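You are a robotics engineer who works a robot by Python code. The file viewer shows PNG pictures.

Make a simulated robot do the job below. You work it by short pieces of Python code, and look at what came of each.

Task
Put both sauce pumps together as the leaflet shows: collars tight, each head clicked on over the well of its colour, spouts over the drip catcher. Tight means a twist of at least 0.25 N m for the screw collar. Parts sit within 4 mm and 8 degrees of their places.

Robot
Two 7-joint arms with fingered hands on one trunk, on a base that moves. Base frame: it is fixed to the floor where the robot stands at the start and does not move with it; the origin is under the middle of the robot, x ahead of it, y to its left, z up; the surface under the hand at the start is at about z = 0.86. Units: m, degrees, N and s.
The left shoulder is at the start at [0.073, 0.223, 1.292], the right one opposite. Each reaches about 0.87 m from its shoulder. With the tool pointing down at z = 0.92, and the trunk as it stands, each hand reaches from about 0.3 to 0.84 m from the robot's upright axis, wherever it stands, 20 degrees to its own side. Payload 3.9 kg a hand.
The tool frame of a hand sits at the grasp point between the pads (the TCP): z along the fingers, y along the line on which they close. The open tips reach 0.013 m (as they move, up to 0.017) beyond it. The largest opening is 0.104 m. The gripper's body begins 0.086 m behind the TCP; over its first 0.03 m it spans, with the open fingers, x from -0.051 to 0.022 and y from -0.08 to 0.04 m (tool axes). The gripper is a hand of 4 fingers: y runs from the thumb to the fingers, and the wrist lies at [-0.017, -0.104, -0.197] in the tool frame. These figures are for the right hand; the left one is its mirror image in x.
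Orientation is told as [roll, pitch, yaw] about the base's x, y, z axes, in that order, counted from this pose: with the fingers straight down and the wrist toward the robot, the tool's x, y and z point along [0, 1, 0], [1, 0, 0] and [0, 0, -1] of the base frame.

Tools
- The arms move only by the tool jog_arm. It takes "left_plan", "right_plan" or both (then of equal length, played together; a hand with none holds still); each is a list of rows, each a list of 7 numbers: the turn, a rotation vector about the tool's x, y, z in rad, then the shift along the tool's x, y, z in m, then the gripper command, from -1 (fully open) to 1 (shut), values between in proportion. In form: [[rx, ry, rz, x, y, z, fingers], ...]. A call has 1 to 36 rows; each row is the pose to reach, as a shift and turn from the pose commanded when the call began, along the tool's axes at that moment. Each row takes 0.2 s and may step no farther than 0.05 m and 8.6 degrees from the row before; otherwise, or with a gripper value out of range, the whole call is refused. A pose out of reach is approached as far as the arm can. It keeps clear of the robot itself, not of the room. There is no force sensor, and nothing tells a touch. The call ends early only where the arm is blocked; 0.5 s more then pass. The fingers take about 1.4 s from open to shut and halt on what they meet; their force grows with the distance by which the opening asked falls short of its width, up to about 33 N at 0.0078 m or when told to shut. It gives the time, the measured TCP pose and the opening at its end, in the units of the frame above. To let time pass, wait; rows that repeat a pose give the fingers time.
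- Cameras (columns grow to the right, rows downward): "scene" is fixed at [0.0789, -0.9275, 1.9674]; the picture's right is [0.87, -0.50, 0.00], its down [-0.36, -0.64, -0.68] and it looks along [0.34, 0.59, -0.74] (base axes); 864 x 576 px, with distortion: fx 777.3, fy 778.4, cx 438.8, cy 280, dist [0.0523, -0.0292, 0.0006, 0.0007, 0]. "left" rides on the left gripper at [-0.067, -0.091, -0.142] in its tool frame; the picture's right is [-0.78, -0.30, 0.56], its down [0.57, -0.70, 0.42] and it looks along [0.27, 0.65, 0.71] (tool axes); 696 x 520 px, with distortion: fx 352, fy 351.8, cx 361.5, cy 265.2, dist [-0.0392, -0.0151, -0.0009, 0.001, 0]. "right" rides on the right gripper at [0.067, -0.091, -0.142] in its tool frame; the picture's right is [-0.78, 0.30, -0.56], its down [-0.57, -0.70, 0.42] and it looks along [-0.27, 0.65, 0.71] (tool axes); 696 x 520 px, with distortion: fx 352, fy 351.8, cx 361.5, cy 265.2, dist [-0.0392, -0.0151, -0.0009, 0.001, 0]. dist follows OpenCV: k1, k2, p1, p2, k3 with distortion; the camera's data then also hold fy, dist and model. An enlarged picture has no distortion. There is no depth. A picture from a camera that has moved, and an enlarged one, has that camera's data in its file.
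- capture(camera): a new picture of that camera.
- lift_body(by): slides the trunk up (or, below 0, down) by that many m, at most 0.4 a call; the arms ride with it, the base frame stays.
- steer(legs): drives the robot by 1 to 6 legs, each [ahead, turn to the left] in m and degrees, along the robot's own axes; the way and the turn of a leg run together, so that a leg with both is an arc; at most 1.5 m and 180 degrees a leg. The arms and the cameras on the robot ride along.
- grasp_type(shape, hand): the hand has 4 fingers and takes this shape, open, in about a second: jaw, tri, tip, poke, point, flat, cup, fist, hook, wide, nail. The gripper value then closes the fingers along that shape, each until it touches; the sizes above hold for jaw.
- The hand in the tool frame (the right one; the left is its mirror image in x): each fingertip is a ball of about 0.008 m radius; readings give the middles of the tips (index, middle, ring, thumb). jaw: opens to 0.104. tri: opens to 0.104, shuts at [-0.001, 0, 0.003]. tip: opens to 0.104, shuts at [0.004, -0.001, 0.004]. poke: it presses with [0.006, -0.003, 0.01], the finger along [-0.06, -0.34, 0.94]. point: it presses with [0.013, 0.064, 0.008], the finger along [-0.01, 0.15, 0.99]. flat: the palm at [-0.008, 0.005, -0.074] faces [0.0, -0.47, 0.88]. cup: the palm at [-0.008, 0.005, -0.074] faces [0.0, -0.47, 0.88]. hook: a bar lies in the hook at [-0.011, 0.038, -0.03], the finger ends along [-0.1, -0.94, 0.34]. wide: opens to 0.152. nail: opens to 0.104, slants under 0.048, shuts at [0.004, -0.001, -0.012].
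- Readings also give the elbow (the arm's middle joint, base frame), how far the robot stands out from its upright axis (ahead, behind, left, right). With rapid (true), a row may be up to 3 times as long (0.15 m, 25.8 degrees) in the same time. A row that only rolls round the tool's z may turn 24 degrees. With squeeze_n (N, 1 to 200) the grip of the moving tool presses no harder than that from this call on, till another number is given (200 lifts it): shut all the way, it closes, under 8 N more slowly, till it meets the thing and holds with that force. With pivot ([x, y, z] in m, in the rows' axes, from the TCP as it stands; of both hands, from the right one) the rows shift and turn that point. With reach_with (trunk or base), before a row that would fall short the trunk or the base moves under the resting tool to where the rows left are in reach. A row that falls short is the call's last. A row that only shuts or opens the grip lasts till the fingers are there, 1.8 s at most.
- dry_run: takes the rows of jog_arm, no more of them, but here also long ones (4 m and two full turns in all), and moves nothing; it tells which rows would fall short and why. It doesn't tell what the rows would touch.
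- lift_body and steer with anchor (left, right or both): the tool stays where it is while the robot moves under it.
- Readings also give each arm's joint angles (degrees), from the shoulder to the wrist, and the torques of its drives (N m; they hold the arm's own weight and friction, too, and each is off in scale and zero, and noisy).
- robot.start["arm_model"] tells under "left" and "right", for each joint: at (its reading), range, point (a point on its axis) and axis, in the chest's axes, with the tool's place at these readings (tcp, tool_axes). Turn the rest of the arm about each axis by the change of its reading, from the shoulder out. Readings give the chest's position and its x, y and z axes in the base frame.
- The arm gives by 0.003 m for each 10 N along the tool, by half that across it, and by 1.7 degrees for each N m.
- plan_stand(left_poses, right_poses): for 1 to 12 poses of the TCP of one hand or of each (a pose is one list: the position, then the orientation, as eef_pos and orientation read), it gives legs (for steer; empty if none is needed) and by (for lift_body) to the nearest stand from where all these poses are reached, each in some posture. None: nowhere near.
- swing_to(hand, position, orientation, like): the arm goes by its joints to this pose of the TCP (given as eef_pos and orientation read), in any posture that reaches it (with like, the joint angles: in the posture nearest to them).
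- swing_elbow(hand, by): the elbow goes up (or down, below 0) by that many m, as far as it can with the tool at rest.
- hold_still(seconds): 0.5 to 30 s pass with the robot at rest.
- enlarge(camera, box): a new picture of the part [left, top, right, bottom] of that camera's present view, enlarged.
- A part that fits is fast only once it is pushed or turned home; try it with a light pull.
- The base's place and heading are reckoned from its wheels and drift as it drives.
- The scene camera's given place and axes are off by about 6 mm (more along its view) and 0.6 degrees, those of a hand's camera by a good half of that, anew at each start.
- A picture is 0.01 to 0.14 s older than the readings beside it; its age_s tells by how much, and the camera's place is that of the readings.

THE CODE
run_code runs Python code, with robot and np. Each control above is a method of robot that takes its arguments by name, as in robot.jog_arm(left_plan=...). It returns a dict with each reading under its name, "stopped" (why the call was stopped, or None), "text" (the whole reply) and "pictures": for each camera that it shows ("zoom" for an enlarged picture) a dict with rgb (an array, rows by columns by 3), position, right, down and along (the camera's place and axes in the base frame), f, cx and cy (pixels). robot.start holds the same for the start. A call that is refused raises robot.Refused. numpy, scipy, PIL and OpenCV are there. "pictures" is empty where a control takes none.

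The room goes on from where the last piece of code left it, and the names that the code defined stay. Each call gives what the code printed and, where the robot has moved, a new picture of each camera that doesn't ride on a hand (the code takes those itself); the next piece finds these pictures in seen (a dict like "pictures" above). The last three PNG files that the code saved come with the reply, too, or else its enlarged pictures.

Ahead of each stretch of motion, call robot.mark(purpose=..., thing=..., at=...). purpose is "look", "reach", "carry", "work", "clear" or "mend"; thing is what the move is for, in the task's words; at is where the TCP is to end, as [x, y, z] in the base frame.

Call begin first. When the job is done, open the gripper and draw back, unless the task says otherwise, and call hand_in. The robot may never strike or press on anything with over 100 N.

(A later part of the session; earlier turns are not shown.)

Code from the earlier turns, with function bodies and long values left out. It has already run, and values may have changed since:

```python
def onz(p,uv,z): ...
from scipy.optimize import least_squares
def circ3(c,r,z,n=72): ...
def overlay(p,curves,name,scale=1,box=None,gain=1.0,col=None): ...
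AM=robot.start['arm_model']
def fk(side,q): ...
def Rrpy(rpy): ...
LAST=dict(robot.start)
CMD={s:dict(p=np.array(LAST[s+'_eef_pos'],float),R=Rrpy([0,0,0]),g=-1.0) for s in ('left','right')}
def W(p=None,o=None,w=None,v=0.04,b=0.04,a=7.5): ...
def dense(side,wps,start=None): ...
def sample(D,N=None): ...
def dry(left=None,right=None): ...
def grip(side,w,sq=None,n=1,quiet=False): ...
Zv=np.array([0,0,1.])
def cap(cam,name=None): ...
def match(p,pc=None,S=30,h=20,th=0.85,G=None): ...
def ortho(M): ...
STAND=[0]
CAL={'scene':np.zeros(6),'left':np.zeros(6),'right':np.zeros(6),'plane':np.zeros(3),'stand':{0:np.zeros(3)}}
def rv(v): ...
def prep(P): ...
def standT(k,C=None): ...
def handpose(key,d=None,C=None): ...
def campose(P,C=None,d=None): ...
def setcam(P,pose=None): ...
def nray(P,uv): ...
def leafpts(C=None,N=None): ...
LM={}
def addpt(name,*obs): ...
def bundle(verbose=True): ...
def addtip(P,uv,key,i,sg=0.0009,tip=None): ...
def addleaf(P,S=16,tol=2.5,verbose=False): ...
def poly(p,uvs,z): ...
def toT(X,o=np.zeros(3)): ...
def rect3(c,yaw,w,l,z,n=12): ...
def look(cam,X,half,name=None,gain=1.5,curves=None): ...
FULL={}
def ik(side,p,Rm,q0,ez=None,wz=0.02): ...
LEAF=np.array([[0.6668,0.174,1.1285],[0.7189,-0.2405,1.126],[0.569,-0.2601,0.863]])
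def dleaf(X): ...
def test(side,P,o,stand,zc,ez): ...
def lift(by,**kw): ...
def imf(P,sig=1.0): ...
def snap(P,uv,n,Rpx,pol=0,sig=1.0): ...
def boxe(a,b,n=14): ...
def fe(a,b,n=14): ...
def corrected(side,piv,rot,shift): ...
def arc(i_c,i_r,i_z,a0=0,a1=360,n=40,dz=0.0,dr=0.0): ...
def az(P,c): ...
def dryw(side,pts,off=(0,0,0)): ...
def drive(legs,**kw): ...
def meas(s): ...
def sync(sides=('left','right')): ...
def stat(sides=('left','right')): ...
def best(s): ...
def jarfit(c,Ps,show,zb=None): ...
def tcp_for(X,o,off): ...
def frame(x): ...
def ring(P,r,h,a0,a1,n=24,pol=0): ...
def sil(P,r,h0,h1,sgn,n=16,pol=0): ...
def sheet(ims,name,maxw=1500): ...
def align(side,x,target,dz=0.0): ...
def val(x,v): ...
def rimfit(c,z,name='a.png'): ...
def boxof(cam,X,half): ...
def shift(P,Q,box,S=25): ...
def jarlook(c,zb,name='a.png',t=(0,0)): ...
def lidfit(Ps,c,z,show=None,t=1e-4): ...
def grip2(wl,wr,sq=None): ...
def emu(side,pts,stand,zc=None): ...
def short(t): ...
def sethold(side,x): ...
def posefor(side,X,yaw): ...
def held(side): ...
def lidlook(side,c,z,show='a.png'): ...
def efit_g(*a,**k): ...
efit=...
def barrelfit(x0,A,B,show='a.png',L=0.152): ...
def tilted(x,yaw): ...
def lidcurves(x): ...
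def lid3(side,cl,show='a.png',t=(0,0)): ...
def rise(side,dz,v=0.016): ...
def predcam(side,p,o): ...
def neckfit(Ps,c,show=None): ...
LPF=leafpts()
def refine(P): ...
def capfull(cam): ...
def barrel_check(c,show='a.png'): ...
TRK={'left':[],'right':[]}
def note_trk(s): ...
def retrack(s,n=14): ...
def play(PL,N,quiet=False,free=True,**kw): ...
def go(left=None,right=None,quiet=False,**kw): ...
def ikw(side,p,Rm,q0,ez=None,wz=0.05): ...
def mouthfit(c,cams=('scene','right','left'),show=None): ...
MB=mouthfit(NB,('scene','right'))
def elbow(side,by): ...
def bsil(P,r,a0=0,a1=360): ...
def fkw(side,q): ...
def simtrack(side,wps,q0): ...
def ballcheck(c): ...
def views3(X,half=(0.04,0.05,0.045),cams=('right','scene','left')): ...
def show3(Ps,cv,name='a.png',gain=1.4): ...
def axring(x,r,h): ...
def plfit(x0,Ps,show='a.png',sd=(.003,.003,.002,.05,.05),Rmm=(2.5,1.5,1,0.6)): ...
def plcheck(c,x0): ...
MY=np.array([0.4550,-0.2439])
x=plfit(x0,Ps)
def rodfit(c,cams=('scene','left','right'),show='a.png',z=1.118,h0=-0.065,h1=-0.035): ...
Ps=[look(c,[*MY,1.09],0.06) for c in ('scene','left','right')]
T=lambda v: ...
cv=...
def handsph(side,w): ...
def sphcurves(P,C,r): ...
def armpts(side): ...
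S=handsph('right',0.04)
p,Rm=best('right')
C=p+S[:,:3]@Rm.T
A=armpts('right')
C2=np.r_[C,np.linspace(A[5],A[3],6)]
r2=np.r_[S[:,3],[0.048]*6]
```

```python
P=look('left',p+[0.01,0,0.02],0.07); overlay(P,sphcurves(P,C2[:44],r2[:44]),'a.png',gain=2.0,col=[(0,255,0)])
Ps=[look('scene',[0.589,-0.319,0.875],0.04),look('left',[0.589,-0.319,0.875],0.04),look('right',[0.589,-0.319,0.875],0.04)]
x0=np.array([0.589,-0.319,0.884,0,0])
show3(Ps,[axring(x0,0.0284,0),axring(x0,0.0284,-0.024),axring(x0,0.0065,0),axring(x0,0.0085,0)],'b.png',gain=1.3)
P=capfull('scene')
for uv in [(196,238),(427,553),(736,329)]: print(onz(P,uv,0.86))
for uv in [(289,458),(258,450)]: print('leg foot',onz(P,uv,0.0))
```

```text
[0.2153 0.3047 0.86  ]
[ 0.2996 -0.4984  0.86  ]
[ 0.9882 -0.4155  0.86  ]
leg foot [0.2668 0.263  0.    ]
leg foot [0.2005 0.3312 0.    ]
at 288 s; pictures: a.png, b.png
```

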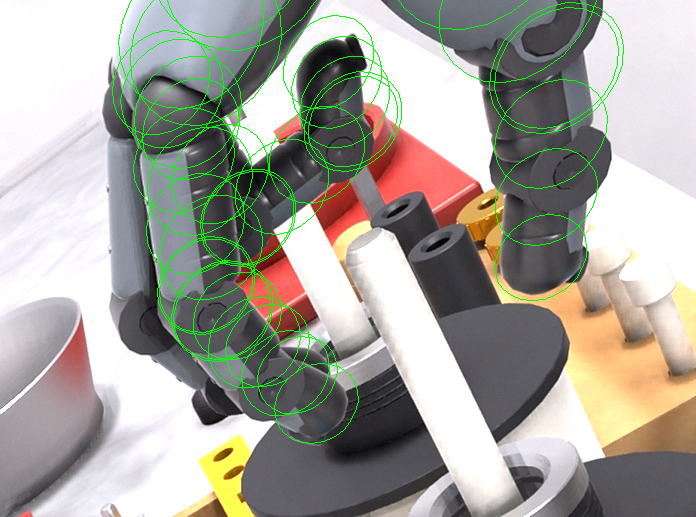

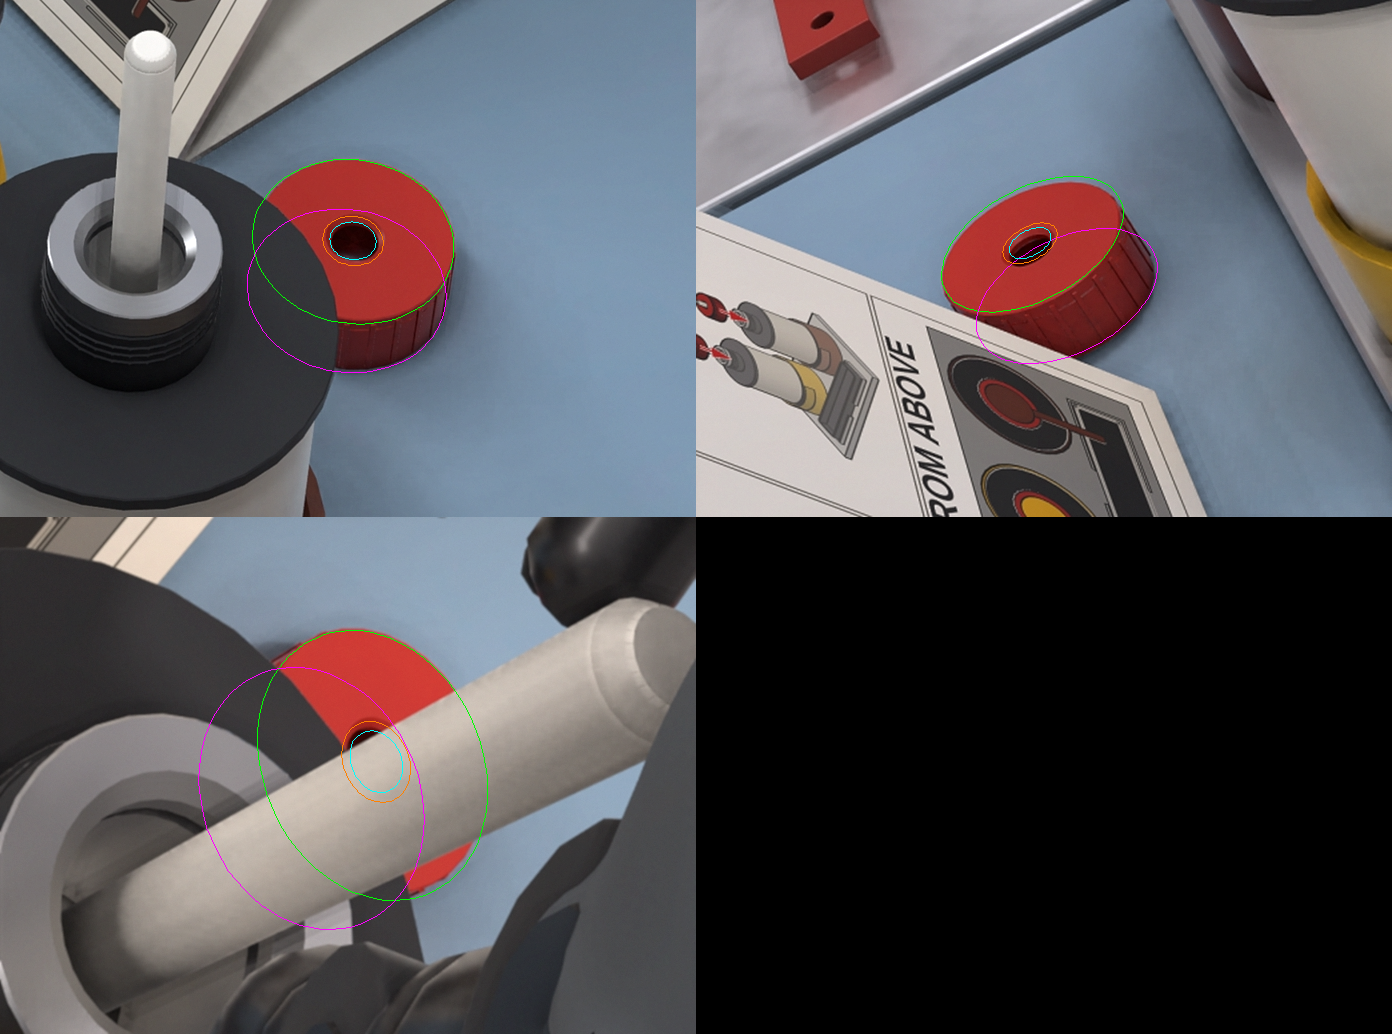

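```python
E=[ring(Ps[0],5,0,60,240),ring(Ps[0],5,0,0,60),ring(Ps[1],5,0,0,355,n=48),ring(Ps[0],6,0,0,355),ring(Ps[1],6,0,0,355),ring(Ps[0],5,7,0,70),ring(Ps[1],5,7,0,70)]
xc=efit([0.589,-0.319,0.8835,0,0,0.028,0.008,-0.023],[.002,.002,.002,.001,.001,.001,.001,.002],E,Rmm=(1.5,1,0.6),show='a.png'); print(xc)
CR=xc[:3].copy()
def handsph(side,w):
    t=w/2+0.008; S=[]
    def cap_(a,b,r,n=4):
        for u in np.linspace(0,1,n): S.append([*(np.array(a)*(1-u)+np.array(b)*u),r if np.ndim(r)==0 else r[0]*(1-u)+r[1]*u])
    for x,e in ((0.0105,0.0),(-0.011,0.009)):
        pip=[x,t*0.7+0.019+e,-0.032-e*0.5]; cap_([x,t,0.004],pip,(0.0095,0.011)); cap_(pip,[x,0.027+e*0.5,-0.076],0.0115)
    cap_([-0.033,0.027,-0.074],[-0.033,0.025,-0.032],0.0115); cap_([-0.033,0.025,-0.032],[-0.03,-0.007,-0.04],0.011); cap_([-0.03,-0.007,-0.04],[-0.03,-0.007,-0.056],0.01)
    cap_([0,-t,0.004],[0,-t*0.75-0.022,-0.035],(0.0095,0.012)); cap_([0,-t*0.75-0.022,-0.035],[0,-0.035,-0.088],(0.014,0.021))
    for x in (0.005,-0.014,-0.034): cap_([x,0.018,-0.085],[x*0.6-0.006,-0.04,-0.125],(0.016,0.022),5)
    cap_([-0.017,-0.055,-0.135],[-0.017,-0.104,-0.197],(0.038,0.05),5)
    cap_([0.067,-0.091,-0.142],[0.071,-0.101,-0.153],0.022,2); cap_([0.067,-0.1,-0.155],[0.0,-0.07,-0.15],0.008,5)
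    S=np.array(S)
    if side=='left': S[:,0]*=-1
    return S
def dcyl(X,c,r,z0,z1):
    dr=np.linalg.norm(X[:,:2]-np.asarray(c)[:2],axis=1)-r; dz=np.maximum(z0-X[:,2],X[:,2]-z1)
    return np.where((dr<0)&(dz<0),np.maximum(dr,dz),np.hypot(np.maximum(dr,0),np.maximum(dz,0)))
def obst(X,r,skip=()):
    D={}
    for nm,c in (('Y',MY),('B',MB)):
        if nm in skip: continue
        D[nm+'well']=dcyl(X,c,0.058,0.86,0.915); D[nm+'jar']=dcyl(X,c,0.052,0.86,1.008); D[nm+'neck']=dcyl(X,c,NECK[nm][0],1.0,NECK[nm][1]); D[nm+'rod']=dcyl(X,c,0.007,1.0,1.119)
    D['leaf']=dleaf(X)-0.002
    k=min(D,key=lambda k:(D[k]-r).min()); return (D[k]-r).min(),k,int((D[k]-r).argmin())
NECK=dict(Y=(0.023,1.04),B=(0.023,1.04))
def Rtool(yaw,roll=0,pitch=0): return Rrpy([0,0,yaw])@rv(np.radians([0,roll,0]))@rv(np.radians([pitch,0,0]))
print(Rtool(0,20,0)@np.array([-0.017,-0.104,-0.197]),Rtool(0,0,10)@np.array([-0.017,-0.104,-0.197]))
S=handsph('right',0.068); res=[]
for yaw in range(-40,150,10):
    best_=[]
    for roll in range(-20,30,5):
        for pitch in (-8,-4,0,4,8):
            Rm=Rtool(yaw,roll,pitch); C=np.array([*CR[:2],0.88])+S[:,:3]@Rm.T
            X=np.concatenate([C+[0,0,dz] for dz in np.arange(0,0.25,0.02)]); d=obst(X,np.tile(S[:,3],13)); best_.append((round(d[0]*1e3),roll,pitch,d[1],d[2]%len(S),np.round(np.array([*CR[:2],0.88])+Rm@[-0.017,-0.104,-0.197],3)))
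    print(yaw,max(best_,key=lambda b:b[0]),'| flat',[b for b in best_ if b[1]==0 and b[2]==0][0][:5])
```

```text
edges med|r| mm [(24, 0.07), (24, 0.06), (48, 0.08), (16, 0.13), (20, 0.16), (24, 0.04), (24, 0.03)]
[ 0.59   -0.3182  0.8834  0.      0.0001  0.0279  0.0084 -0.0243]
[-0.104  -0.0834  0.1793] [-0.0682 -0.017   0.2121]
-40 (25, -10, 8, 'leaf', 56, array([ 0.545, -0.255,  1.089])) | flat (-8, 0, 0, 'Yrod', 55)
-30 (25, -15, 8, 'Yjar', 53, array([ 0.543, -0.248,  1.087])) | flat (-5, 0, 0, 'Yrod', 55)
-20 (22, -5, 8, 'Bjar', 51, array([ 0.519, -0.291,  1.09 ])) | flat (-1, 0, 0, 'Bjar', 52)
-10 (15, -10, 8, 'Yjar', 56, array([ 0.519, -0.286,  1.089])) | flat (-8, 0, 0, 'Bjar', 52)
0 (5, 0, 8, 'Bjar', 52, array([ 0.514, -0.335,  1.09 ])) | flat (-13, 0, 0, 'Bjar', 52)
10 (1, 0, 8, 'Brod', 55, array([ 0.519, -0.348,  1.09 ])) | flat (-23, 0, 0, 'Brod', 55)
20 (14, 25, 8, 'Bwell', 32, array([ 0.555, -0.442,  1.063])) | flat (-27, 0, 0, 'Brod', 55)
30 (18, 25, 8, 'Bneck', 57, array([ 0.577, -0.446,  1.063])) | flat (-18, 0, 0, 'Brod', 55)
40 (16, 20, 8, 'leaf', 0, array([ 0.588, -0.434,  1.071])) | flat (-8, 0, 0, 'Bjar', 56)
50 (12, 25, 4, 'leaf', 0, array([ 0.61 , -0.452,  1.057])) | flat (-15, 0, 0, 'Bneck', 57)
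60 (9, 25, 0, 'leaf', 0, array([ 0.623, -0.458,  1.051])) | flat (-29, 0, 0, 'Bneck', 57)
70 (7, 20, -4, 'leaf', 0, array([ 0.626, -0.456,  1.052])) | flat (-24, 0, 0, 'Bneck', 57)
80 (6, 25, -8, 'leaf', 12, array([ 0.658, -0.463,  1.037])) | flat (-8, 0, 0, 'Bjar', 56)
90 (0, 25, -8, 'leaf', 12, array([ 0.682, -0.449,  1.037])) | flat (-9, 0, 0, 'leaf', 12)
100 (3, -15, -8, 'leaf', 9, array([ 0.583, -0.452,  1.059])) | flat (-5, 0, 0, 'leaf', 12)
110 (6, -20, -8, 'leaf', 8, array([ 0.592, -0.456,  1.056])) | flat (-1, 0, 0, 'leaf', 10)
120 (7, -20, -8, 'leaf', 8, array([ 0.616, -0.454,  1.056])) | flat (3, 0, 0, 'leaf', 9)
130 (12, -20, -8, 'leaf', 8, array([ 0.639, -0.448,  1.056])) | flat (8, 0, 0, 'leaf', 19)
140 (18, -20, -8, 'leaf', 8, array([ 0.66 , -0.437,  1.056])) | flat (7, 0, 0, 'leaf', 19)
at 288 s; pictures: a.png
```

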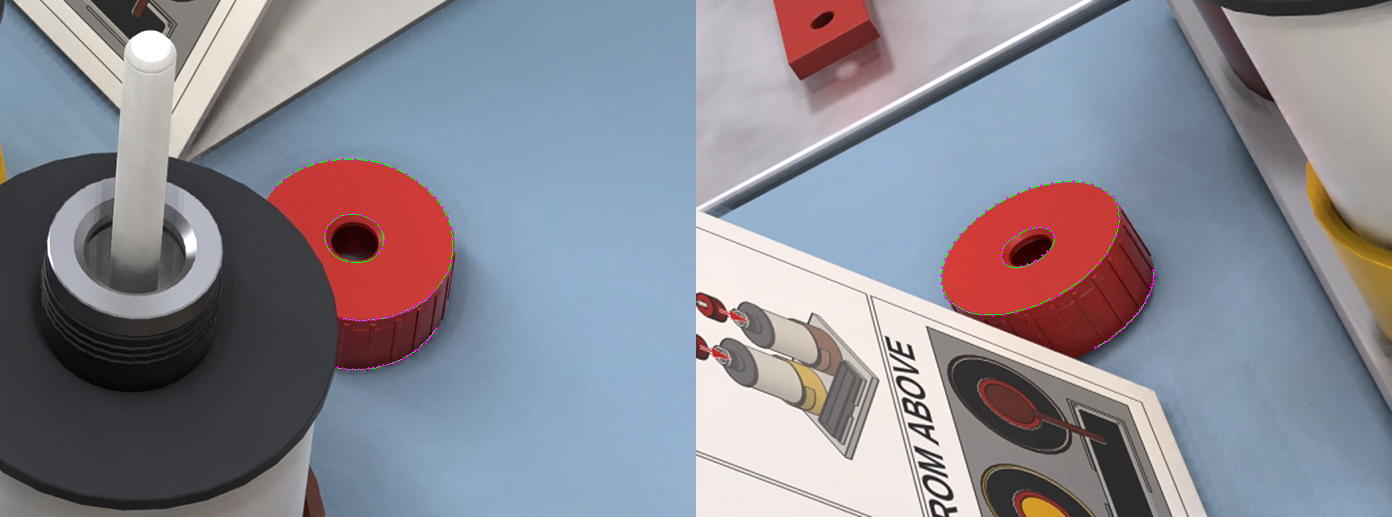

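```python
def armsph(side,pts,q=None):
    # forearm + wrist housing spheres from fk points (world)
    C=np.r_[np.linspace(pts[5],pts[3],9),np.linspace(pts[3],pts[1],5)]; r=np.r_[0.046,0.04,[0.038]*4,0.042,0.05,0.055,[0.055]*5]
    return C,r
def ikz(side,p,Rm,q0,dz=0.0,dxy=(0,0),ez=None,wz=0.05):
    off=np.array([dxy[0],dxy[1],dz]); q,e,pts=ikw(side,np.asarray(p)-off,Rm,q0,None if ez is None else ez-dz,wz); return q,e,pts+off
S=handsph('right',0.066); out=[]
for yaw in list(range(-45,0,5))+list(range(10,55,5)):
    b=[]
    for roll in range(-12,36,3):
        pm=np.degrees(np.arcsin((0.0095-0.0105*abs(np.sin(np.radians(roll))))/0.072))
        for pitch in (0,pm/2,pm):
            Rm=Rtool(yaw,roll,pitch); z=0.879-0.036*np.sin(np.radians(pitch))+0.004
            C=np.array([*CR[:2],z])+S[:,:3]@Rm.T
            X=np.concatenate([C+[0,0,dz] for dz in np.arange(0,0.25,0.02)]); d=obst(X,np.tile(S[:,3],13)); d0=obst(C,S[:,3])
            b.append((round(d[0]*1e3),round(d0[0]*1e3),roll,round(pitch,1),d[1],d[2]%len(S),np.round(np.array([*CR[:2],z])+Rm@[-0.017,-0.104,-0.197],3)))
    print(yaw,max(b,key=lambda b:b[0]))
```

```text
-45 (22, 22, -6, np.float64(6.7), 'Yjar', 53, array([ 0.537, -0.258,  1.087]))
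-40 (22, 22, -12, np.float64(5.8), 'leaf', 56, array([ 0.543, -0.244,  1.085]))
-35 (20, 20, -12, np.float64(5.8), 'Yjar', 53, array([ 0.537, -0.249,  1.085]))
-30 (18, 18, -9, np.float64(6.3), 'Yrod', 55, array([ 0.527, -0.264,  1.086]))
-25 (18, 18, -3, np.float64(7.1), 'Bjar', 51, array([ 0.516, -0.29 ,  1.088]))
-20 (17, 17, -6, np.float64(6.7), 'Yrod', 55, array([ 0.516, -0.286,  1.087]))
-15 (17, 17, -6, np.float64(6.7), 'Yjar', 56, array([ 0.514, -0.293,  1.087]))
-10 (10, 10, -12, np.float64(5.8), 'Yrod', 55, array([ 0.512, -0.278,  1.085]))
-5 (4, 4, -3, np.float64(7.1), 'Yjar', 56, array([ 0.511, -0.317,  1.088]))
10 (0, 0, 0, np.float64(7.6), 'Brod', 55, array([ 0.517, -0.348,  1.087]))
15 (1, 1, 30, np.float64(3.4), 'Bjar', 53, array([ 0.531, -0.454,  1.048]))
20 (5, 5, 24, np.float64(4.2), 'Bjar', 53, array([ 0.54 , -0.441,  1.06 ]))
25 (9, 9, 18, np.float64(5.0), 'Bjar', 53, array([ 0.545, -0.427,  1.07 ]))
30 (12, 12, 12, np.float64(5.8), 'Bjar', 52, array([ 0.548, -0.412,  1.078]))
35 (13, 13, 30, np.float64(3.4), 'Bjar', 56, array([ 0.581, -0.466,  1.048]))
40 (16, 16, 33, np.float64(3.0), 'Bjar', 56, array([ 0.598, -0.474,  1.041]))
45 (15, 15, 24, np.float64(4.2), 'leaf', 0, array([ 0.596, -0.451,  1.06 ]))
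50 (13, 14, 24, np.float64(2.1), 'leaf', 0, array([ 0.602, -0.455,  1.058]))
at 288 s; pictures: none, as the robot has not moved
```

```python
def armsph(side,pts):
    C=np.r_[np.linspace(pts[5],pts[4],8),np.linspace(pts[4],pts[3],3),np.linspace(pts[3],pts[1],5)]; r=np.r_[0.048,0.04,[0.038]*6,0.045,0.05,0.06,[0.055]*5]
    return C,r
q0=np.array(LAST['right_joint angles'])
for yaw,roll,pitch in ((-40,-6,6.7),(-30,-6,6.7),(-25,-3,7),(-20,-5,6.8),(35,24,4.2),(42,27,3.8)):
    Rm=Rtool(yaw,roll,pitch); p=np.array([*CR[:2],0.883-0.036*np.sin(np.radians(pitch))])
    for dx in (0,0.08):
      for dz in (-0.05,-0.15,-0.25):
        o=[]
        for ez in (1.15,1.25,1.35):
            q,e,pts=ikz('right',p,Rm,q0,dz,(dx*0.985,-dx*0.174),ez+dz*0.5); C,r=armsph('right',pts); d=obst(C,r)
            o.append((round(e*1e3),round(d[0]*1e3),d[1],round(pts[3][2],2),int(q[3]),int(q[5])))
        print(yaw,dx,dz,o)
```

```text
-40 0 -0.05 [(3, -16, 'Yrod', np.float64(1.25), 16, -48), (2, -15, 'Yrod', np.float64(1.26), 19, -47), (2, -14, 'Yrod', np.float64(1.27), 24, -44)]
-40 0 -0.15 [(0, -17, 'Yrod', np.float64(1.11), 44, -76), (0, 5, 'Yrod', np.float64(1.18), 56, -72), (0, 4, 'Yrod', np.float64(1.27), 61, -54)]
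-40 0 -0.25 [(0, -7, 'Yrod', np.float64(1.03), 61, -91), (0, 12, 'Yrod', np.float64(1.12), 70, -82), (0, 10, 'Yrod', np.float64(1.22), 74, -65)]
-40 0.08 -0.05 [(0, -13, 'Yrod', np.float64(1.15), 54, -71), (0, 14, 'Yrod', np.float64(1.23), 65, -70), (0, 18, 'Yrod', np.float64(1.32), 69, -54)]
-40 0.08 -0.15 [(0, 5, 'Yrod', np.float64(1.08), 77, -89), (0, 5, 'Brod', np.float64(1.17), 84, -81), (0, 11, 'Brod', np.float64(1.27), 87, -66)]
-40 0.08 -0.25 [(0, 3, 'Bneck', np.float64(1.03), 90, -101), (0, -3, 'Brod', np.float64(1.12), 95, -90), (0, -4, 'Brod', np.float64(1.22), 97, -74)]
-30 0 -0.05 [(1, -6, 'Yrod', np.float64(1.23), 22, -51), (0, -4, 'Yrod', np.float64(1.23), 24, -51), (0, -5, 'Yrod', np.float64(1.3), 36, -34)]
-30 0 -0.15 [(0, -8, 'Yrod', np.float64(1.1), 49, -73), (0, 11, 'Yrod', np.float64(1.18), 60, -68), (0, 13, 'Yrod', np.float64(1.27), 65, -50)]
-30 0 -0.25 [(0, 1, 'Yneck', np.float64(1.03), 67, -88), (0, 14, 'Yrod', np.float64(1.13), 74, -78), (0, 14, 'Yrod', np.float64(1.22), 77, -61)]
-30 0.08 -0.05 [(0, -4, 'Yrod', np.float64(1.14), 58, -67), (0, 13, 'Brod', np.float64(1.23), 68, -65), (0, 19, 'Yrod', np.float64(1.32), 72, -50)]
-30 0.08 -0.15 [(0, 11, 'Yrod', np.float64(1.08), 81, -84), (0, 1, 'Brod', np.float64(1.18), 87, -76), (0, 3, 'Brod', np.float64(1.27), 89, -61)]
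-30 0.08 -0.25 [(0, 1, 'Bneck', np.float64(1.03), 93, -96), (0, -6, 'Brod', np.float64(1.12), 98, -85), (0, -6, 'Brod', np.float64(1.22), 100, -69)]
-25 0 -0.05 [(1, 8, 'Yrod', np.float64(1.21), 28, -50), (0, 14, 'Yrod', np.float64(1.23), 35, -49), (0, 12, 'Yrod', np.float64(1.31), 44, -28)]
-25 0 -0.15 [(0, 8, 'Yrod', np.float64(1.09), 54, -70), (0, 16, 'Brod', np.float64(1.18), 64, -63), (0, 17, 'Brod', np.float64(1.27), 68, -46)]
-25 0 -0.25 [(0, 15, 'Yneck', np.float64(1.03), 71, -84), (0, 10, 'Brod', np.float64(1.13), 77, -73), (0, 9, 'Brod', np.float64(1.22), 80, -56)]
-25 0.08 -0.05 [(0, 10, 'Yrod', np.float64(1.14), 62, -64), (0, 5, 'Brod', np.float64(1.23), 71, -60), (0, 9, 'Brod', np.float64(1.32), 74, -45)]
-25 0.08 -0.15 [(0, 15, 'Bneck', np.float64(1.08), 84, -80), (0, -5, 'Brod', np.float64(1.18), 89, -70), (0, -7, 'Brod', np.float64(1.27), 91, -56)]
-25 0.08 -0.25 [(0, -5, 'Bneck', np.float64(1.03), 96, -91), (0, -11, 'Brod', np.float64(1.13), 100, -79), (0, -15, 'Brod', np.float64(1.22), 102, -64)]
-20 0 -0.05 [(1, 8, 'Yrod', np.float64(1.21), 28, -49), (0, 13, 'Yrod', np.float64(1.23), 35, -48), (0, 12, 'Yrod', np.float64(1.31), 44, -27)]
-20 0 -0.15 [(0, 8, 'Yrod', np.float64(1.09), 55, -70), (0, 17, 'Brod', np.float64(1.18), 64, -62), (0, 18, 'Brod', np.float64(1.27), 68, -45)]
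-20 0 -0.25 [(0, 14, 'Yneck', np.float64(1.03), 71, -83), (0, 11, 'Brod', np.float64(1.13), 77, -72), (0, 9, 'Brod', np.float64(1.22), 80, -55)]
-20 0.08 -0.05 [(0, 10, 'Yrod', np.float64(1.14), 62, -63), (0, 5, 'Brod', np.float64(1.23), 71, -59), (0, 10, 'Brod', np.float64(1.32), 74, -44)]
-20 0.08 -0.15 [(0, 15, 'Bneck', np.float64(1.08), 84, -79), (0, -5, 'Brod', np.float64(1.18), 89, -70), (0, -7, 'Brod', np.float64(1.27), 91, -55)]
-20 0.08 -0.25 [(0, -5, 'Bneck', np.float64(1.03), 96, -90), (0, -11, 'Brod', np.float64(1.13), 100, -78), (0, -14, 'Brod', np.float64(1.22), 102, -63)]
35 0 -0.05 [(42, -3, 'Brod', np.float64(1.26), 21, -50), (42, -3, 'Brod', np.float64(1.26), 20, -49), (42, -3, 'Brod', np.float64(1.26), 20, -49)]
35 0 -0.15 [(11, 3, 'Brod', np.float64(1.19), 21, -63), (11, 3, 'Brod', np.float64(1.19), 20, -62), (11, 3, 'Brod', np.float64(1.2), 19, -62)]
35 0 -0.25 [(0, -5, 'Bneck', np.float64(1.08), 41, -82), (0, 24, 'Bneck', np.float64(1.12), 44, -66), (0, 14, 'Brod', np.float64(1.19), 32, -57)]
35 0.08 -0.05 [(1, 3, 'Brod', np.float64(1.2), 37, -65), (0, 23, 'Brod', np.float64(1.22), 40, -54), (0, 26, 'Brod', np.float64(1.28), 28, -45)]
35 0.08 -0.15 [(0, 5, 'Bneck', np.float64(1.08), 66, -77), (0, 41, 'Bjar', np.float64(1.17), 69, -51), (0, 41, 'Bjar', np.float64(1.27), 63, -37)]
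35 0.08 -0.25 [(0, 13, 'Bjar', np.float64(1.03), 81, -76), (0, 40, 'Bjar', np.float64(1.12), 82, -54), (0, 41, 'Bjar', np.float64(1.22), 79, -40)]
42 0 -0.05 [(59, 9, 'Brod', np.float64(1.25), 17, 47), (59, 9, 'Brod', np.float64(1.25), 17, 47), (59, 9, 'Brod', np.float64(1.25), 17, 47)]
42 0 -0.15 [(26, 6, 'Brod', np.float64(1.19), 21, -66), (26, 6, 'Brod', np.float64(1.2), 20, -66), (26, 6, 'Brod', np.float64(1.2), 20, -66)]
42 0 -0.25 [(6, 8, 'Brod', np.float64(1.13), 23, -78), (6, 8, 'Brod', np.float64(1.14), 20, -77), (6, 7, 'Brod', np.float64(1.14), 19, -76)]
42 0.08 -0.05 [(11, 26, 'Brod', np.float64(1.24), 15, 57), (11, 26, 'Brod', np.float64(1.24), 16, 56), (11, 27, 'Brod', np.float64(1.24), 18, 55)]
42 0.08 -0.15 [(0, 1, 'Bneck', np.float64(1.1), 55, -84), (0, 49, 'Brod', np.float64(1.17), 57, -60), (0, 45, 'Brod', np.float64(1.26), 48, -49)]
42 0.08 -0.25 [(0, 8, 'Bjar', np.float64(1.03), 72, -83), (0, 47, 'Bjar', np.float64(1.12), 73, -61), (0, 56, 'Brod', np.float64(1.22), 67, -49)]
at 288 s; pictures: none, as the robot has not moved
```

```python
S=handsph('right',0.066)
for yaw in (40,44,48,52):
  for roll,pitch in ((22,2),(26,2),(30,2),(26,0)):
    Rm=Rtool(yaw,roll,pitch); tips=np.array([[0.0094,0.036,0.004],[-0.0103,0.036,0.004],[0,-0.036,0.003]])@Rm.T; z=CR[2]-0.005-tips[:,2].max()
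    C=np.array([*CR[:2],z])+S[:,:3]@Rm.T; X=np.concatenate([C+[0,0,dz] for dz in np.arange(0,0.25,0.02)]); r=np.tile(S[:,3],13)
    dl=(dleaf(X)-0.002-r).min(); db=min((dcyl(X,MB,0.052,0.86,1.008)-r).min(),(dcyl(X,MB,0.023,1,1.04)-r).min(),(dcyl(X,MB,0.007,1,1.12)-r).min(),(dcyl(X,MB,0.058,0.86,0.915)-r).min())
    o=[]
    for dx,dz in ((0.08,-0.15),(0.10,-0.12),(0.10,-0.15)):
        q,e,pts=ikz('right',[*CR[:2],z],Rm,q0,dz,(dx*0.985,-dx*0.174),1.21); Ca,ra=armsph('right',pts); o.append((round(e*1e3),round(obst(Ca,ra)[0]*1e3),int(q[3])))
    print(yaw,roll,pitch,'leaf',round(dl*1e3),'B',round(db*1e3),'tips above table',np.round((tips[:,2]+z-0.86)*1e3,1),o)
```

```text
40 22 2 leaf 17 B 1 tips above table [18.4 11.  18.1] [(0, 41, 68), (0, 41, 70), (0, 41, 75)]
40 26 2 leaf 17 B 7 tips above table [18.4  9.8 17.4] [(0, 48, 61), (0, 48, 64), (0, 48, 70)]
40 30 2 leaf 17 B 10 tips above table [18.4  8.6 16.7] [(0, 53, 54), (0, 53, 58), (0, 55, 64)]
40 26 0 leaf 17 B 1 tips above table [18.4  9.8 15.2] [(0, 43, 63), (0, 43, 66), (0, 43, 71)]
44 22 2 leaf 15 B 4 tips above table [18.4 11.  18.1] [(0, 48, 64), (0, 48, 67), (0, 48, 72)]
44 26 2 leaf 15 B 10 tips above table [18.4  9.8 17.4] [(0, 52, 56), (0, 55, 60), (0, 55, 66)]
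44 30 2 leaf 15 B 12 tips above table [18.4  8.6 16.7] [(0, 52, 48), (0, 56, 52), (0, 60, 59)]
44 26 0 leaf 16 B 5 tips above table [18.4  9.8 15.2] [(0, 51, 58), (0, 51, 61), (0, 51, 67)]
48 22 2 leaf 14 B 8 tips above table [18.4 11.  18.1] [(0, 48, 59), (0, 50, 63), (0, 55, 68)]
48 26 2 leaf 14 B 12 tips above table [18.4  9.8 17.4] [(0, 48, 51), (0, 52, 55), (0, 58, 62)]
48 30 2 leaf 14 B 15 tips above table [18.4  8.6 16.7] [(0, 45, 40), (0, 52, 46), (0, 60, 54)]
48 26 0 leaf 14 B 6 tips above table [18.4  9.8 15.2] [(0, 52, 52), (0, 56, 56), (0, 57, 62)]
52 22 2 leaf 12 B 11 tips above table [18.4 11.  18.1] [(0, 43, 54), (0, 47, 58), (0, 53, 64)]
52 26 2 leaf 12 B 14 tips above table [18.4  9.8 17.4] [(0, 43, 45), (0, 47, 50), (0, 55, 57)]
52 30 2 leaf 12 B 19 tips above table [18.4  8.6 16.7] [(0, 30, 30), (0, 41, 39), (0, 53, 48)]
52 26 0 leaf 12 B 9 tips above table [18.4  9.8 15.2] [(0, 47, 46), (0, 51, 51), (0, 59, 58)]
at 288 s; pictures: none, as the robot has not moved
```

```python
rise('right',0.06,0.016)
robot.mark(purpose='reach',thing='screw collar',at=[float(CR[0]),float(CR[1]),0.88])
drive([[0.10,0]],anchor='left')
print(LAST['robot x, y, heading'])
def fitstand():
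    k=STAND[0]; Ps=[]
    for c in ('left','right'):
        P=cap(c); prep(P); setcam(P); n=addleaf(P,24,2.0); print(c,n)
        if n>=8: Ps.append(P)
    s0=CAL['stand'][k].copy()
    def res(x):
        CAL['stand'][k]=x[:3]; out=[(x[:3]-s0)/np.array([0.005,0.005,0.01])]
        for j,P in enumerate(Ps):
            d=x[3+6*j:9+6*j]; _,idx,nn=LM[id(P)]; o,Rm=campose(P,None,d); Xc=(LPF[idx]-o)@Rm; r=(Xc[:,:2]/Xc[:,2:]-nn[:,:2]).ravel()/0.0008
            out+=[np.sign(r)*np.sqrt(2*(np.sqrt(1+r*r)-1)),d/np.r_[[.0005]*3,[.0013]*3]]
        return np.concatenate(out)
    s=least_squares(res,np.r_[s0,np.zeros(6*len(Ps))],x_scale=0.001); CAL['stand'][k]=s.x[:3].copy(); print('stand',s0,'->',s.x[:3],'rms',np.sqrt(np.mean(s.fun**2)),np.round(s.x[3:]*1e3,1))
    for P in Ps: LM.pop(id(P),None)
    FULL.clear()
fitstand(); sync()
m1=mouthfit(MB[:2],cams=('scene',)); print(m1); m1=mouthfit(MY[:2],cams=('left',)); print(m1)
P=capfull('right'); overlay(P,[circ3(CR,0.0279,CR[2]),circ3(MB,0.0208,1.0393),circ3(MY,0.0208,1.0393)],'a.png')
```

```text
left pos [0.5618 0.1105 1.2004] o [  0.1 -21.8 -70. ] w 0.0336 err mm [0. 0. 0.] deg [0. 0. 0.]
   q [-7.5, 81.1, 3.6, 111.4, 128.5, -50.4, -60.3] elbow [0.1862, 0.3718, 1.3947] tau [8.25, 15.0, 6.86, 1.09, 0.13, 0.18, -0.19]
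right pos [ 0.5508 -0.2567  1.1569] o [ 0.  -2.6  5.1] w 0.04 err mm [0. 0. 0.] deg [0. 0. 0.]
   q [61.7, 58.0, -79.7, 122.0, 31.3, -63.2, 77.5] elbow [0.242, -0.571, 1.398] tau [14.18, 4.56, 8.35, 3.91, -1.32, 0.09, 0.04]
t 291.7 chest z 1.4415 stopped None
[0.0189, -0.1141, -10.2]
left 113
right 87
stand [-0.0004 -0.0008  0.0051] -> [ 0.0002 -0.0002  0.0055] rms 0.3180603974876241 [ 0.1  0.8 -0.4 -0.7  0.1 -0.  -0.1 -0.8 -0.1 -1.   0.2  0.2]
edges med|r| mm [(18, 0.04), (18, 0.07)]
[ 0.4696 -0.3797  1.0396 -0.0001 -0.0001]
edges med|r| mm [(19, 0.04), (24, 0.02)]
[ 0.4551 -0.2433  1.0391  0.     -0.0002]
at 292 s; pictures: scene, a.png
```

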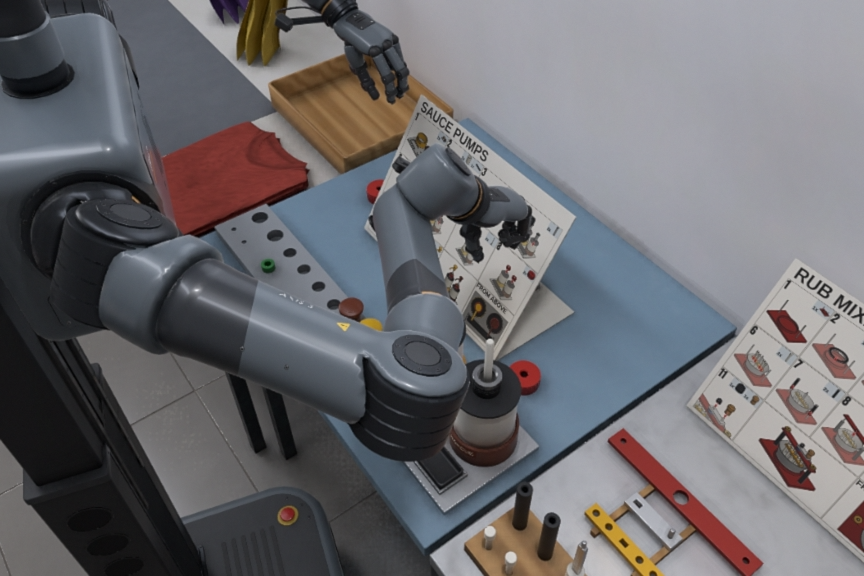

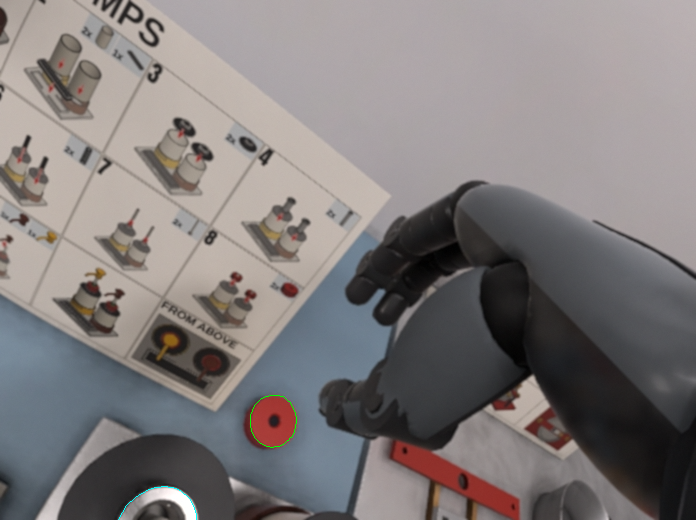

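```python
for s in TRK: TRK[s].clear()
RG=Rtool(49,26,2.5); tips=np.array([[0.0094,0.036,0.004],[-0.0103,0.036,0.004],[0,-0.036,0.003]])@RG.T
cen=RG@np.array([-0.0004,0,0.0035]); zg=CR[2]-0.0052-tips[:,2].max(); GP=np.array([CR[0]-cen[0],CR[1]-cen[1],zg]); print(GP,(tips[:,2]+zg-0.86)*1e3)
def clear_now(side,w=None):
    S=handsph(side,w or LAST[side+'_width']); p,Rm=meas(side); C=p+S[:,:3]@Rm.T; Ca,ra=armsph(side,armpts(side)); a=obst(C,S[:,3]); b=obst(Ca,ra)
    print('clear hand',round(a[0]*1e3),a[1:],'arm',round(b[0]*1e3),b[1:])
def simclear(side,wps,w,q0=None,skip=()):
    S=handsph(side,w); out=[]
    for (p,Rm,g),(_,q,e,el) in zip(sample(dense(side,wps)),simtrack(side,wps,LAST[side+'_joint angles'] if q0 is None else q0)):
        _,_,pts=ikw(side,p,Rm,q); a=obst(p+S[:,:3]@Rm.T,S[:,3],skip); b=obst(*armsph(side,pts),skip); out.append((round(a[0]*1e3),a[1],round(b[0]*1e3),b[1],round(e*1e3,1)))
    print('hand',min(o[:2] for o in out),'arm',min(o[2:4] for o in out),'ik',max(o[4] for o in out),'q end',np.round(q),'elbow',el)
wps=[W([GP[0],GP[1]-0.01,1.15],RG,w=0.067,v=0.035)]
simclear('right',wps,0.067); dry(right=wps)
go(right=wps); clear_now('right')
q=np.array(LAST['right_joint angles'])
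for z in (1.0,0.96,0.92,GP[2]):
    q,e,pts=ikz('right',[GP[0],GP[1],z],RG,q,-0.15); print(z,round(e*1e3,1),np.round(q),pts[3],obst(*armsph('right',pts)))
```

```text
[ 0.591  -0.3189  0.8791] [18.2052  9.5693 17.8052]
hand (55, 'Yrod') arm (182, 'Brod') ik 0.0 q end [ 61.  51. -60.  77. 116. -65. -25.] elbow [ 0.2689 -0.5479  1.3883]
8 rows: every row is in reach
right fingertips at the last pose, as now bent (base frame): [[0.6, -0.305, 1.149], [0.613, -0.316, 1.141], [0.624, -0.369, 1.186], [0.57, -0.354, 1.149]]
right pos [ 0.591  -0.3284  1.1497] o [26.   2.2 50.1] w 0.0658 err mm [-0.   0.4 -0.3] deg [ 0. -0.  0.]
   q [65.2, 52.4, -66.2, 76.8, 120.8, -61.9, -26.3] elbow [0.27, -0.5511, 1.4025] tau [17.9, 7.25, 8.87, 2.12, 0.07, 0.15, -0.03]
t 293.8 chest z 1.4414 stopped None
clear hand 84 ('Brod', 28) arm 209 ('Brod', 0)
1.0 0.0 [ 65.  52. -67.  78. 120. -61. -25.] [ 0.275  -0.5467  1.255 ] (np.float64(0.09686308848652297), 'Brod', 3)
0.96 0.0 [ 63.  49. -67.  74. 119. -59. -29.] [ 0.2786 -0.5374  1.2361] (np.float64(0.07744009688023168), 'Brod', 3)
0.92 0.0 [ 61.  45. -68.  68. 119. -58. -33.] [ 0.2827 -0.5246  1.2163] (np.float64(0.0650522644850279), 'Brod', 3)
0.8790876317959553 0.0 [ 58.  40. -68.  61. 118. -58. -38.] [ 0.2878 -0.5063  1.1955] (np.float64(0.056100314102468636), 'Brod', 4)
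at 294 s; pictures: scene
```

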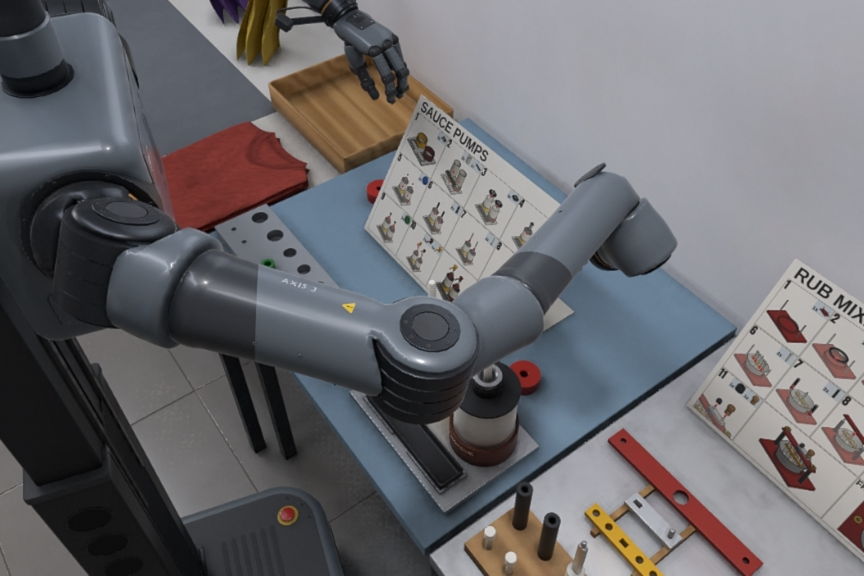

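```python
S=handsph('right',0.066); p,Rm=best('right'); C=p+S[:,:3]@Rm.T; A=armpts('right'); Ca,ra=armsph('right',A)
C2=np.r_[C[50:],Ca[:11]]; r2=np.r_[S[50:,3],ra[:11]]
P=look('scene',A[5],0.14); overlay(P,sphcurves(P,C2,r2),'a.png',gain=1.5,col=[(0,255,0)])
P=look('left',A[5]-[0,0,0.08],0.2); overlay(P,sphcurves(P,C2,r2),'b.png',gain=1.5,col=[(0,255,0)])
P=capfull('scene'); print(onz(P,(796,259),1.127),onz(P,(688,405),0.863),A[5],A[6])
```

```text
[ 0.9413 -0.4828  1.127 ] [ 0.8001 -0.4967  0.863 ] [ 0.6061 -0.4687  1.3233] [ 0.6116 -0.4321  1.2827]
at 294 s; pictures: a.png, b.png
```

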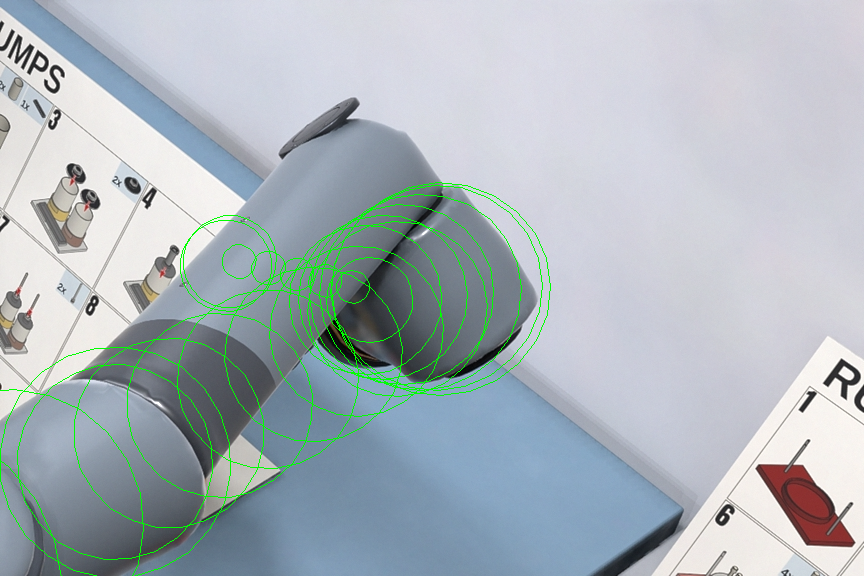

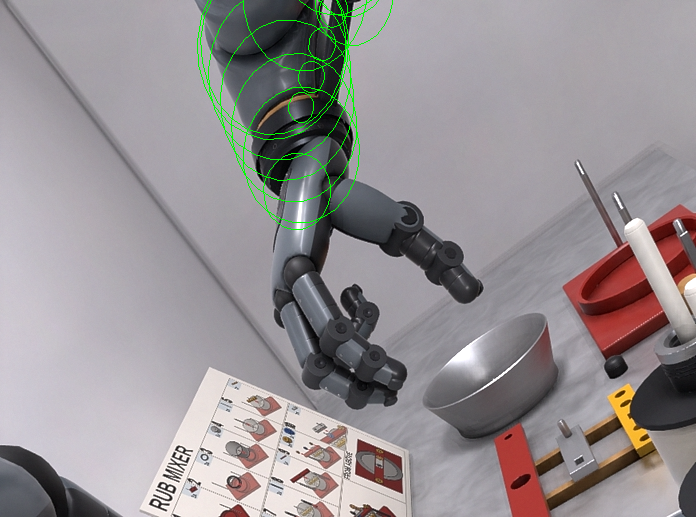

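```python
def j6axis(pts):
    a5=pts[5]-pts[4]; a7=pts[6]-pts[5]; n=np.cross(a5,a7); return n/np.linalg.norm(n)
def fkaxes(side,q):
    M=AM[side]; Rm=np.eye(3); out=[]
    for a,d in zip(M['axis'],np.radians(np.array(q)-M['at'])):
        ax=Rm@np.array(a); out.append(ax); Rm=rv(ax*d)@Rm
    Rs,ts=standT(STAND[0]); return np.array(out)@np.array(LAST['chest axes'])@Rs.T
q=np.array(LAST['right_joint angles']); ax=fkaxes('right',q); print(ax[5],j6axis(A))
def armsph2(side,pts,q):
    a6=fkaxes(side,q)[5]*SG6[side]; e=pts[5]+0.062*a6; m=pts[4]+0.25*(pts[5]-pts[4])+0.008*a6
    C=np.r_[[pts[5]-0.01*a6],np.linspace(e,m,7),[pts[4]],np.linspace(pts[4],pts[3],3)[1:],np.linspace(pts[3],pts[1],5)]; r=np.r_[0.05,0.042,[0.036]*5,0.04,0.046,0.05,0.06,[0.055]*5]
    return C,r
SG6=dict(right=1.0 if ax[5][1]>0 else -1.0); SG6['left']=None
Ca,ra=armsph2('right',A,q)
P=look('scene',A[5]-[0.08,0,0],0.2); overlay(P,sphcurves(P,Ca[:11],ra[:11]),'a.png',gain=1.5,col=[(0,255,0)])
for z in (1.0,0.96,0.92,GP[2]):
    q,e,pts=ikz('right',[GP[0],GP[1],z],RG,q,-0.15); print(z,round(e*1e3,1),np.round(q),pts[3],obst(*armsph2('right',pts,q)))
print(SG6)
```

```text
[ 0.2857 -0.7315 -0.6191] [0.0015 0.7434 0.6688]
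1.0 0.0 [ 65.  52. -67.  78. 120. -61. -25.] [ 0.275  -0.5467  1.255 ] (np.float64(0.09287066050392578), 'Brod', 4)
0.96 0.0 [ 63.  49. -67.  74. 119. -59. -29.] [ 0.2786 -0.5374  1.2361] (np.float64(0.06797185619599022), 'Brod', 4)
0.92 0.0 [ 61.  45. -68.  68. 119. -58. -33.] [ 0.2827 -0.5246  1.2163] (np.float64(0.04953028181617342), 'Brod', 4)
0.8790876317959553 0.0 [ 58.  40. -68.  61. 118. -58. -38.] [ 0.2878 -0.5063  1.1955] (np.float64(0.039822496636981626), 'Brod', 5)
{'right': -1.0, 'left': None}
at 294 s; pictures: a.png
```

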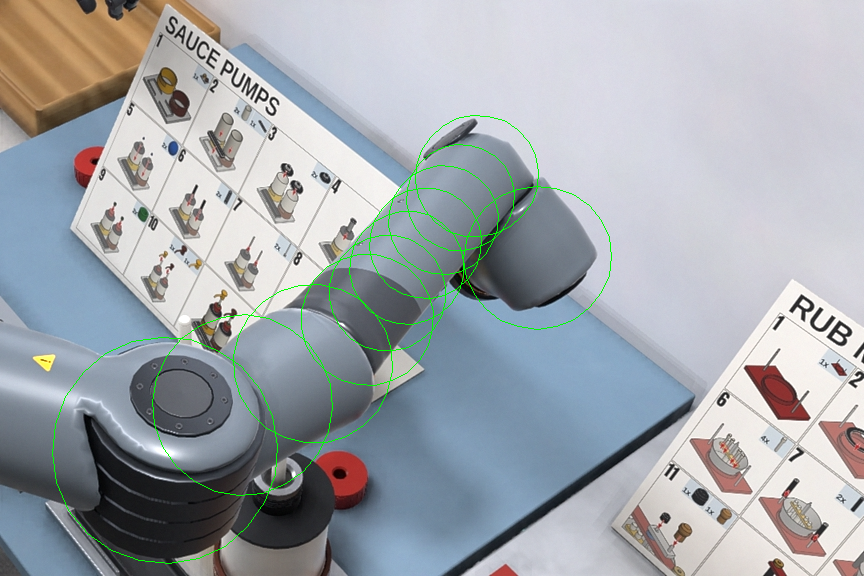

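```python
SG6['left']=-1.0
def clear_now(side,w=None,skip=()):
    S=handsph(side,w or LAST[side+'_width']); p,Rm=meas(side); C=p+S[:,:3]@Rm.T; Ca,ra=armsph2(side,armpts(side),LAST[side+'_joint angles']); a=obst(C,S[:,3],skip); b=obst(Ca,ra,skip)
    print('clear hand',round(a[0]*1e3),a[1:],'arm',round(b[0]*1e3),b[1:])
def simclear(side,wps,w,q0=None,skip=()):
    S=handsph(side,w); out=[]
    for (p,Rm,g),(_,q,e,el) in zip(sample(dense(side,wps)),simtrack(side,wps,LAST[side+'_joint angles'] if q0 is None else q0)):
        _,_,pts=ikw(side,p,Rm,q); a=obst(p+S[:,:3]@Rm.T,S[:,3],skip); b=obst(*armsph2(side,pts,q),skip); out.append((round(a[0]*1e3),a[1],round(b[0]*1e3),b[1],round(e*1e3,1)))
    print('hand',min(o[:2] for o in out),'arm',min(o[2:4] for o in out),'ik',max(o[4] for o in out),'q end',np.round(q),'elbow',el); return q
lift(-0.15,anchor='left'); clear_now('right')
wps=[W(GP+[0,-0.002,0.06],RG,v=0.02,b=0.01),W(GP+[0,0,0.035],RG,v=0.01)]
simclear('right',wps,0.067); go(right=wps); clear_now('right')
Ps=[look('right',CR,0.07),look('left',CR+[0,0,0.03],0.1)]
p,Rm=best('right'); TP=np.array(LAST['right_fingertips'])@Rm.T+p
show3(Ps,[circ3(CR,0.0279,CR[2])]+[np.array([t,t-[0,0,0.035]]) for t in TP[[0,1,3]]],'a.png')
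P=look('scene',[0.55,-0.39,1.02],0.14,'b.png')
```

```text
left pos [0.5605 0.1106 1.2   ] o [  0.1 -21.7 -70.1] w 0.0336 err mm [-1.8 -0.7 -0.4] deg [ 0.1  0.  -0.1]
   q [-9.9, 90.1, 24.0, 112.0, 136.2, -59.2, -47.5] elbow [0.1887, 0.3746, 1.3016] tau [8.27, 14.47, 7.26, -0.33, 0.06, 0.33, -0.18]
right pos [ 0.5897 -0.3287  0.9998] o [26.1  2.2 50. ] w 0.0661 err mm [-1.3  0.1 -0.2] deg [ 0.1  0.  -0.1]
   q [65.1, 52.4, -66.2, 76.7, 120.8, -61.9, -26.4] elbow [0.2692, -0.5522, 1.2528] tau [18.59, 7.48, 8.74, 2.95, 0.02, 0.18, 0.03]
t 296.6 chest z 1.2926 stopped None
clear hand 33 ('Bjar', 28) arm 98 ('Brod', 4)
hand (14, 'leaf') arm (47, 'Brod') ik 0.0 q end [ 60.  44. -68.  67. 119. -58. -34.] elbow [ 0.2833 -0.5206  1.214 ]
right pos [ 0.5918 -0.3196  0.9147] o [26.   2.3 49.9] w 0.0661 err mm [ 0.8 -0.8  0.6] deg [-0.1  0.  -0.2]
   q [59.3, 43.5, -66.2, 66.8, 117.4, -59.0, -33.2] elbow [0.2807, -0.5223, 1.2084] tau [17.67, 6.83, 7.36, 3.46, -0.07, 0.22, 0.06]
t 298.5 chest z 1.2928 stopped None
clear hand 15 ('leaf', 0) arm 48 ('Brod', 4)
at 298 s; pictures: scene, a.png, b.png
```

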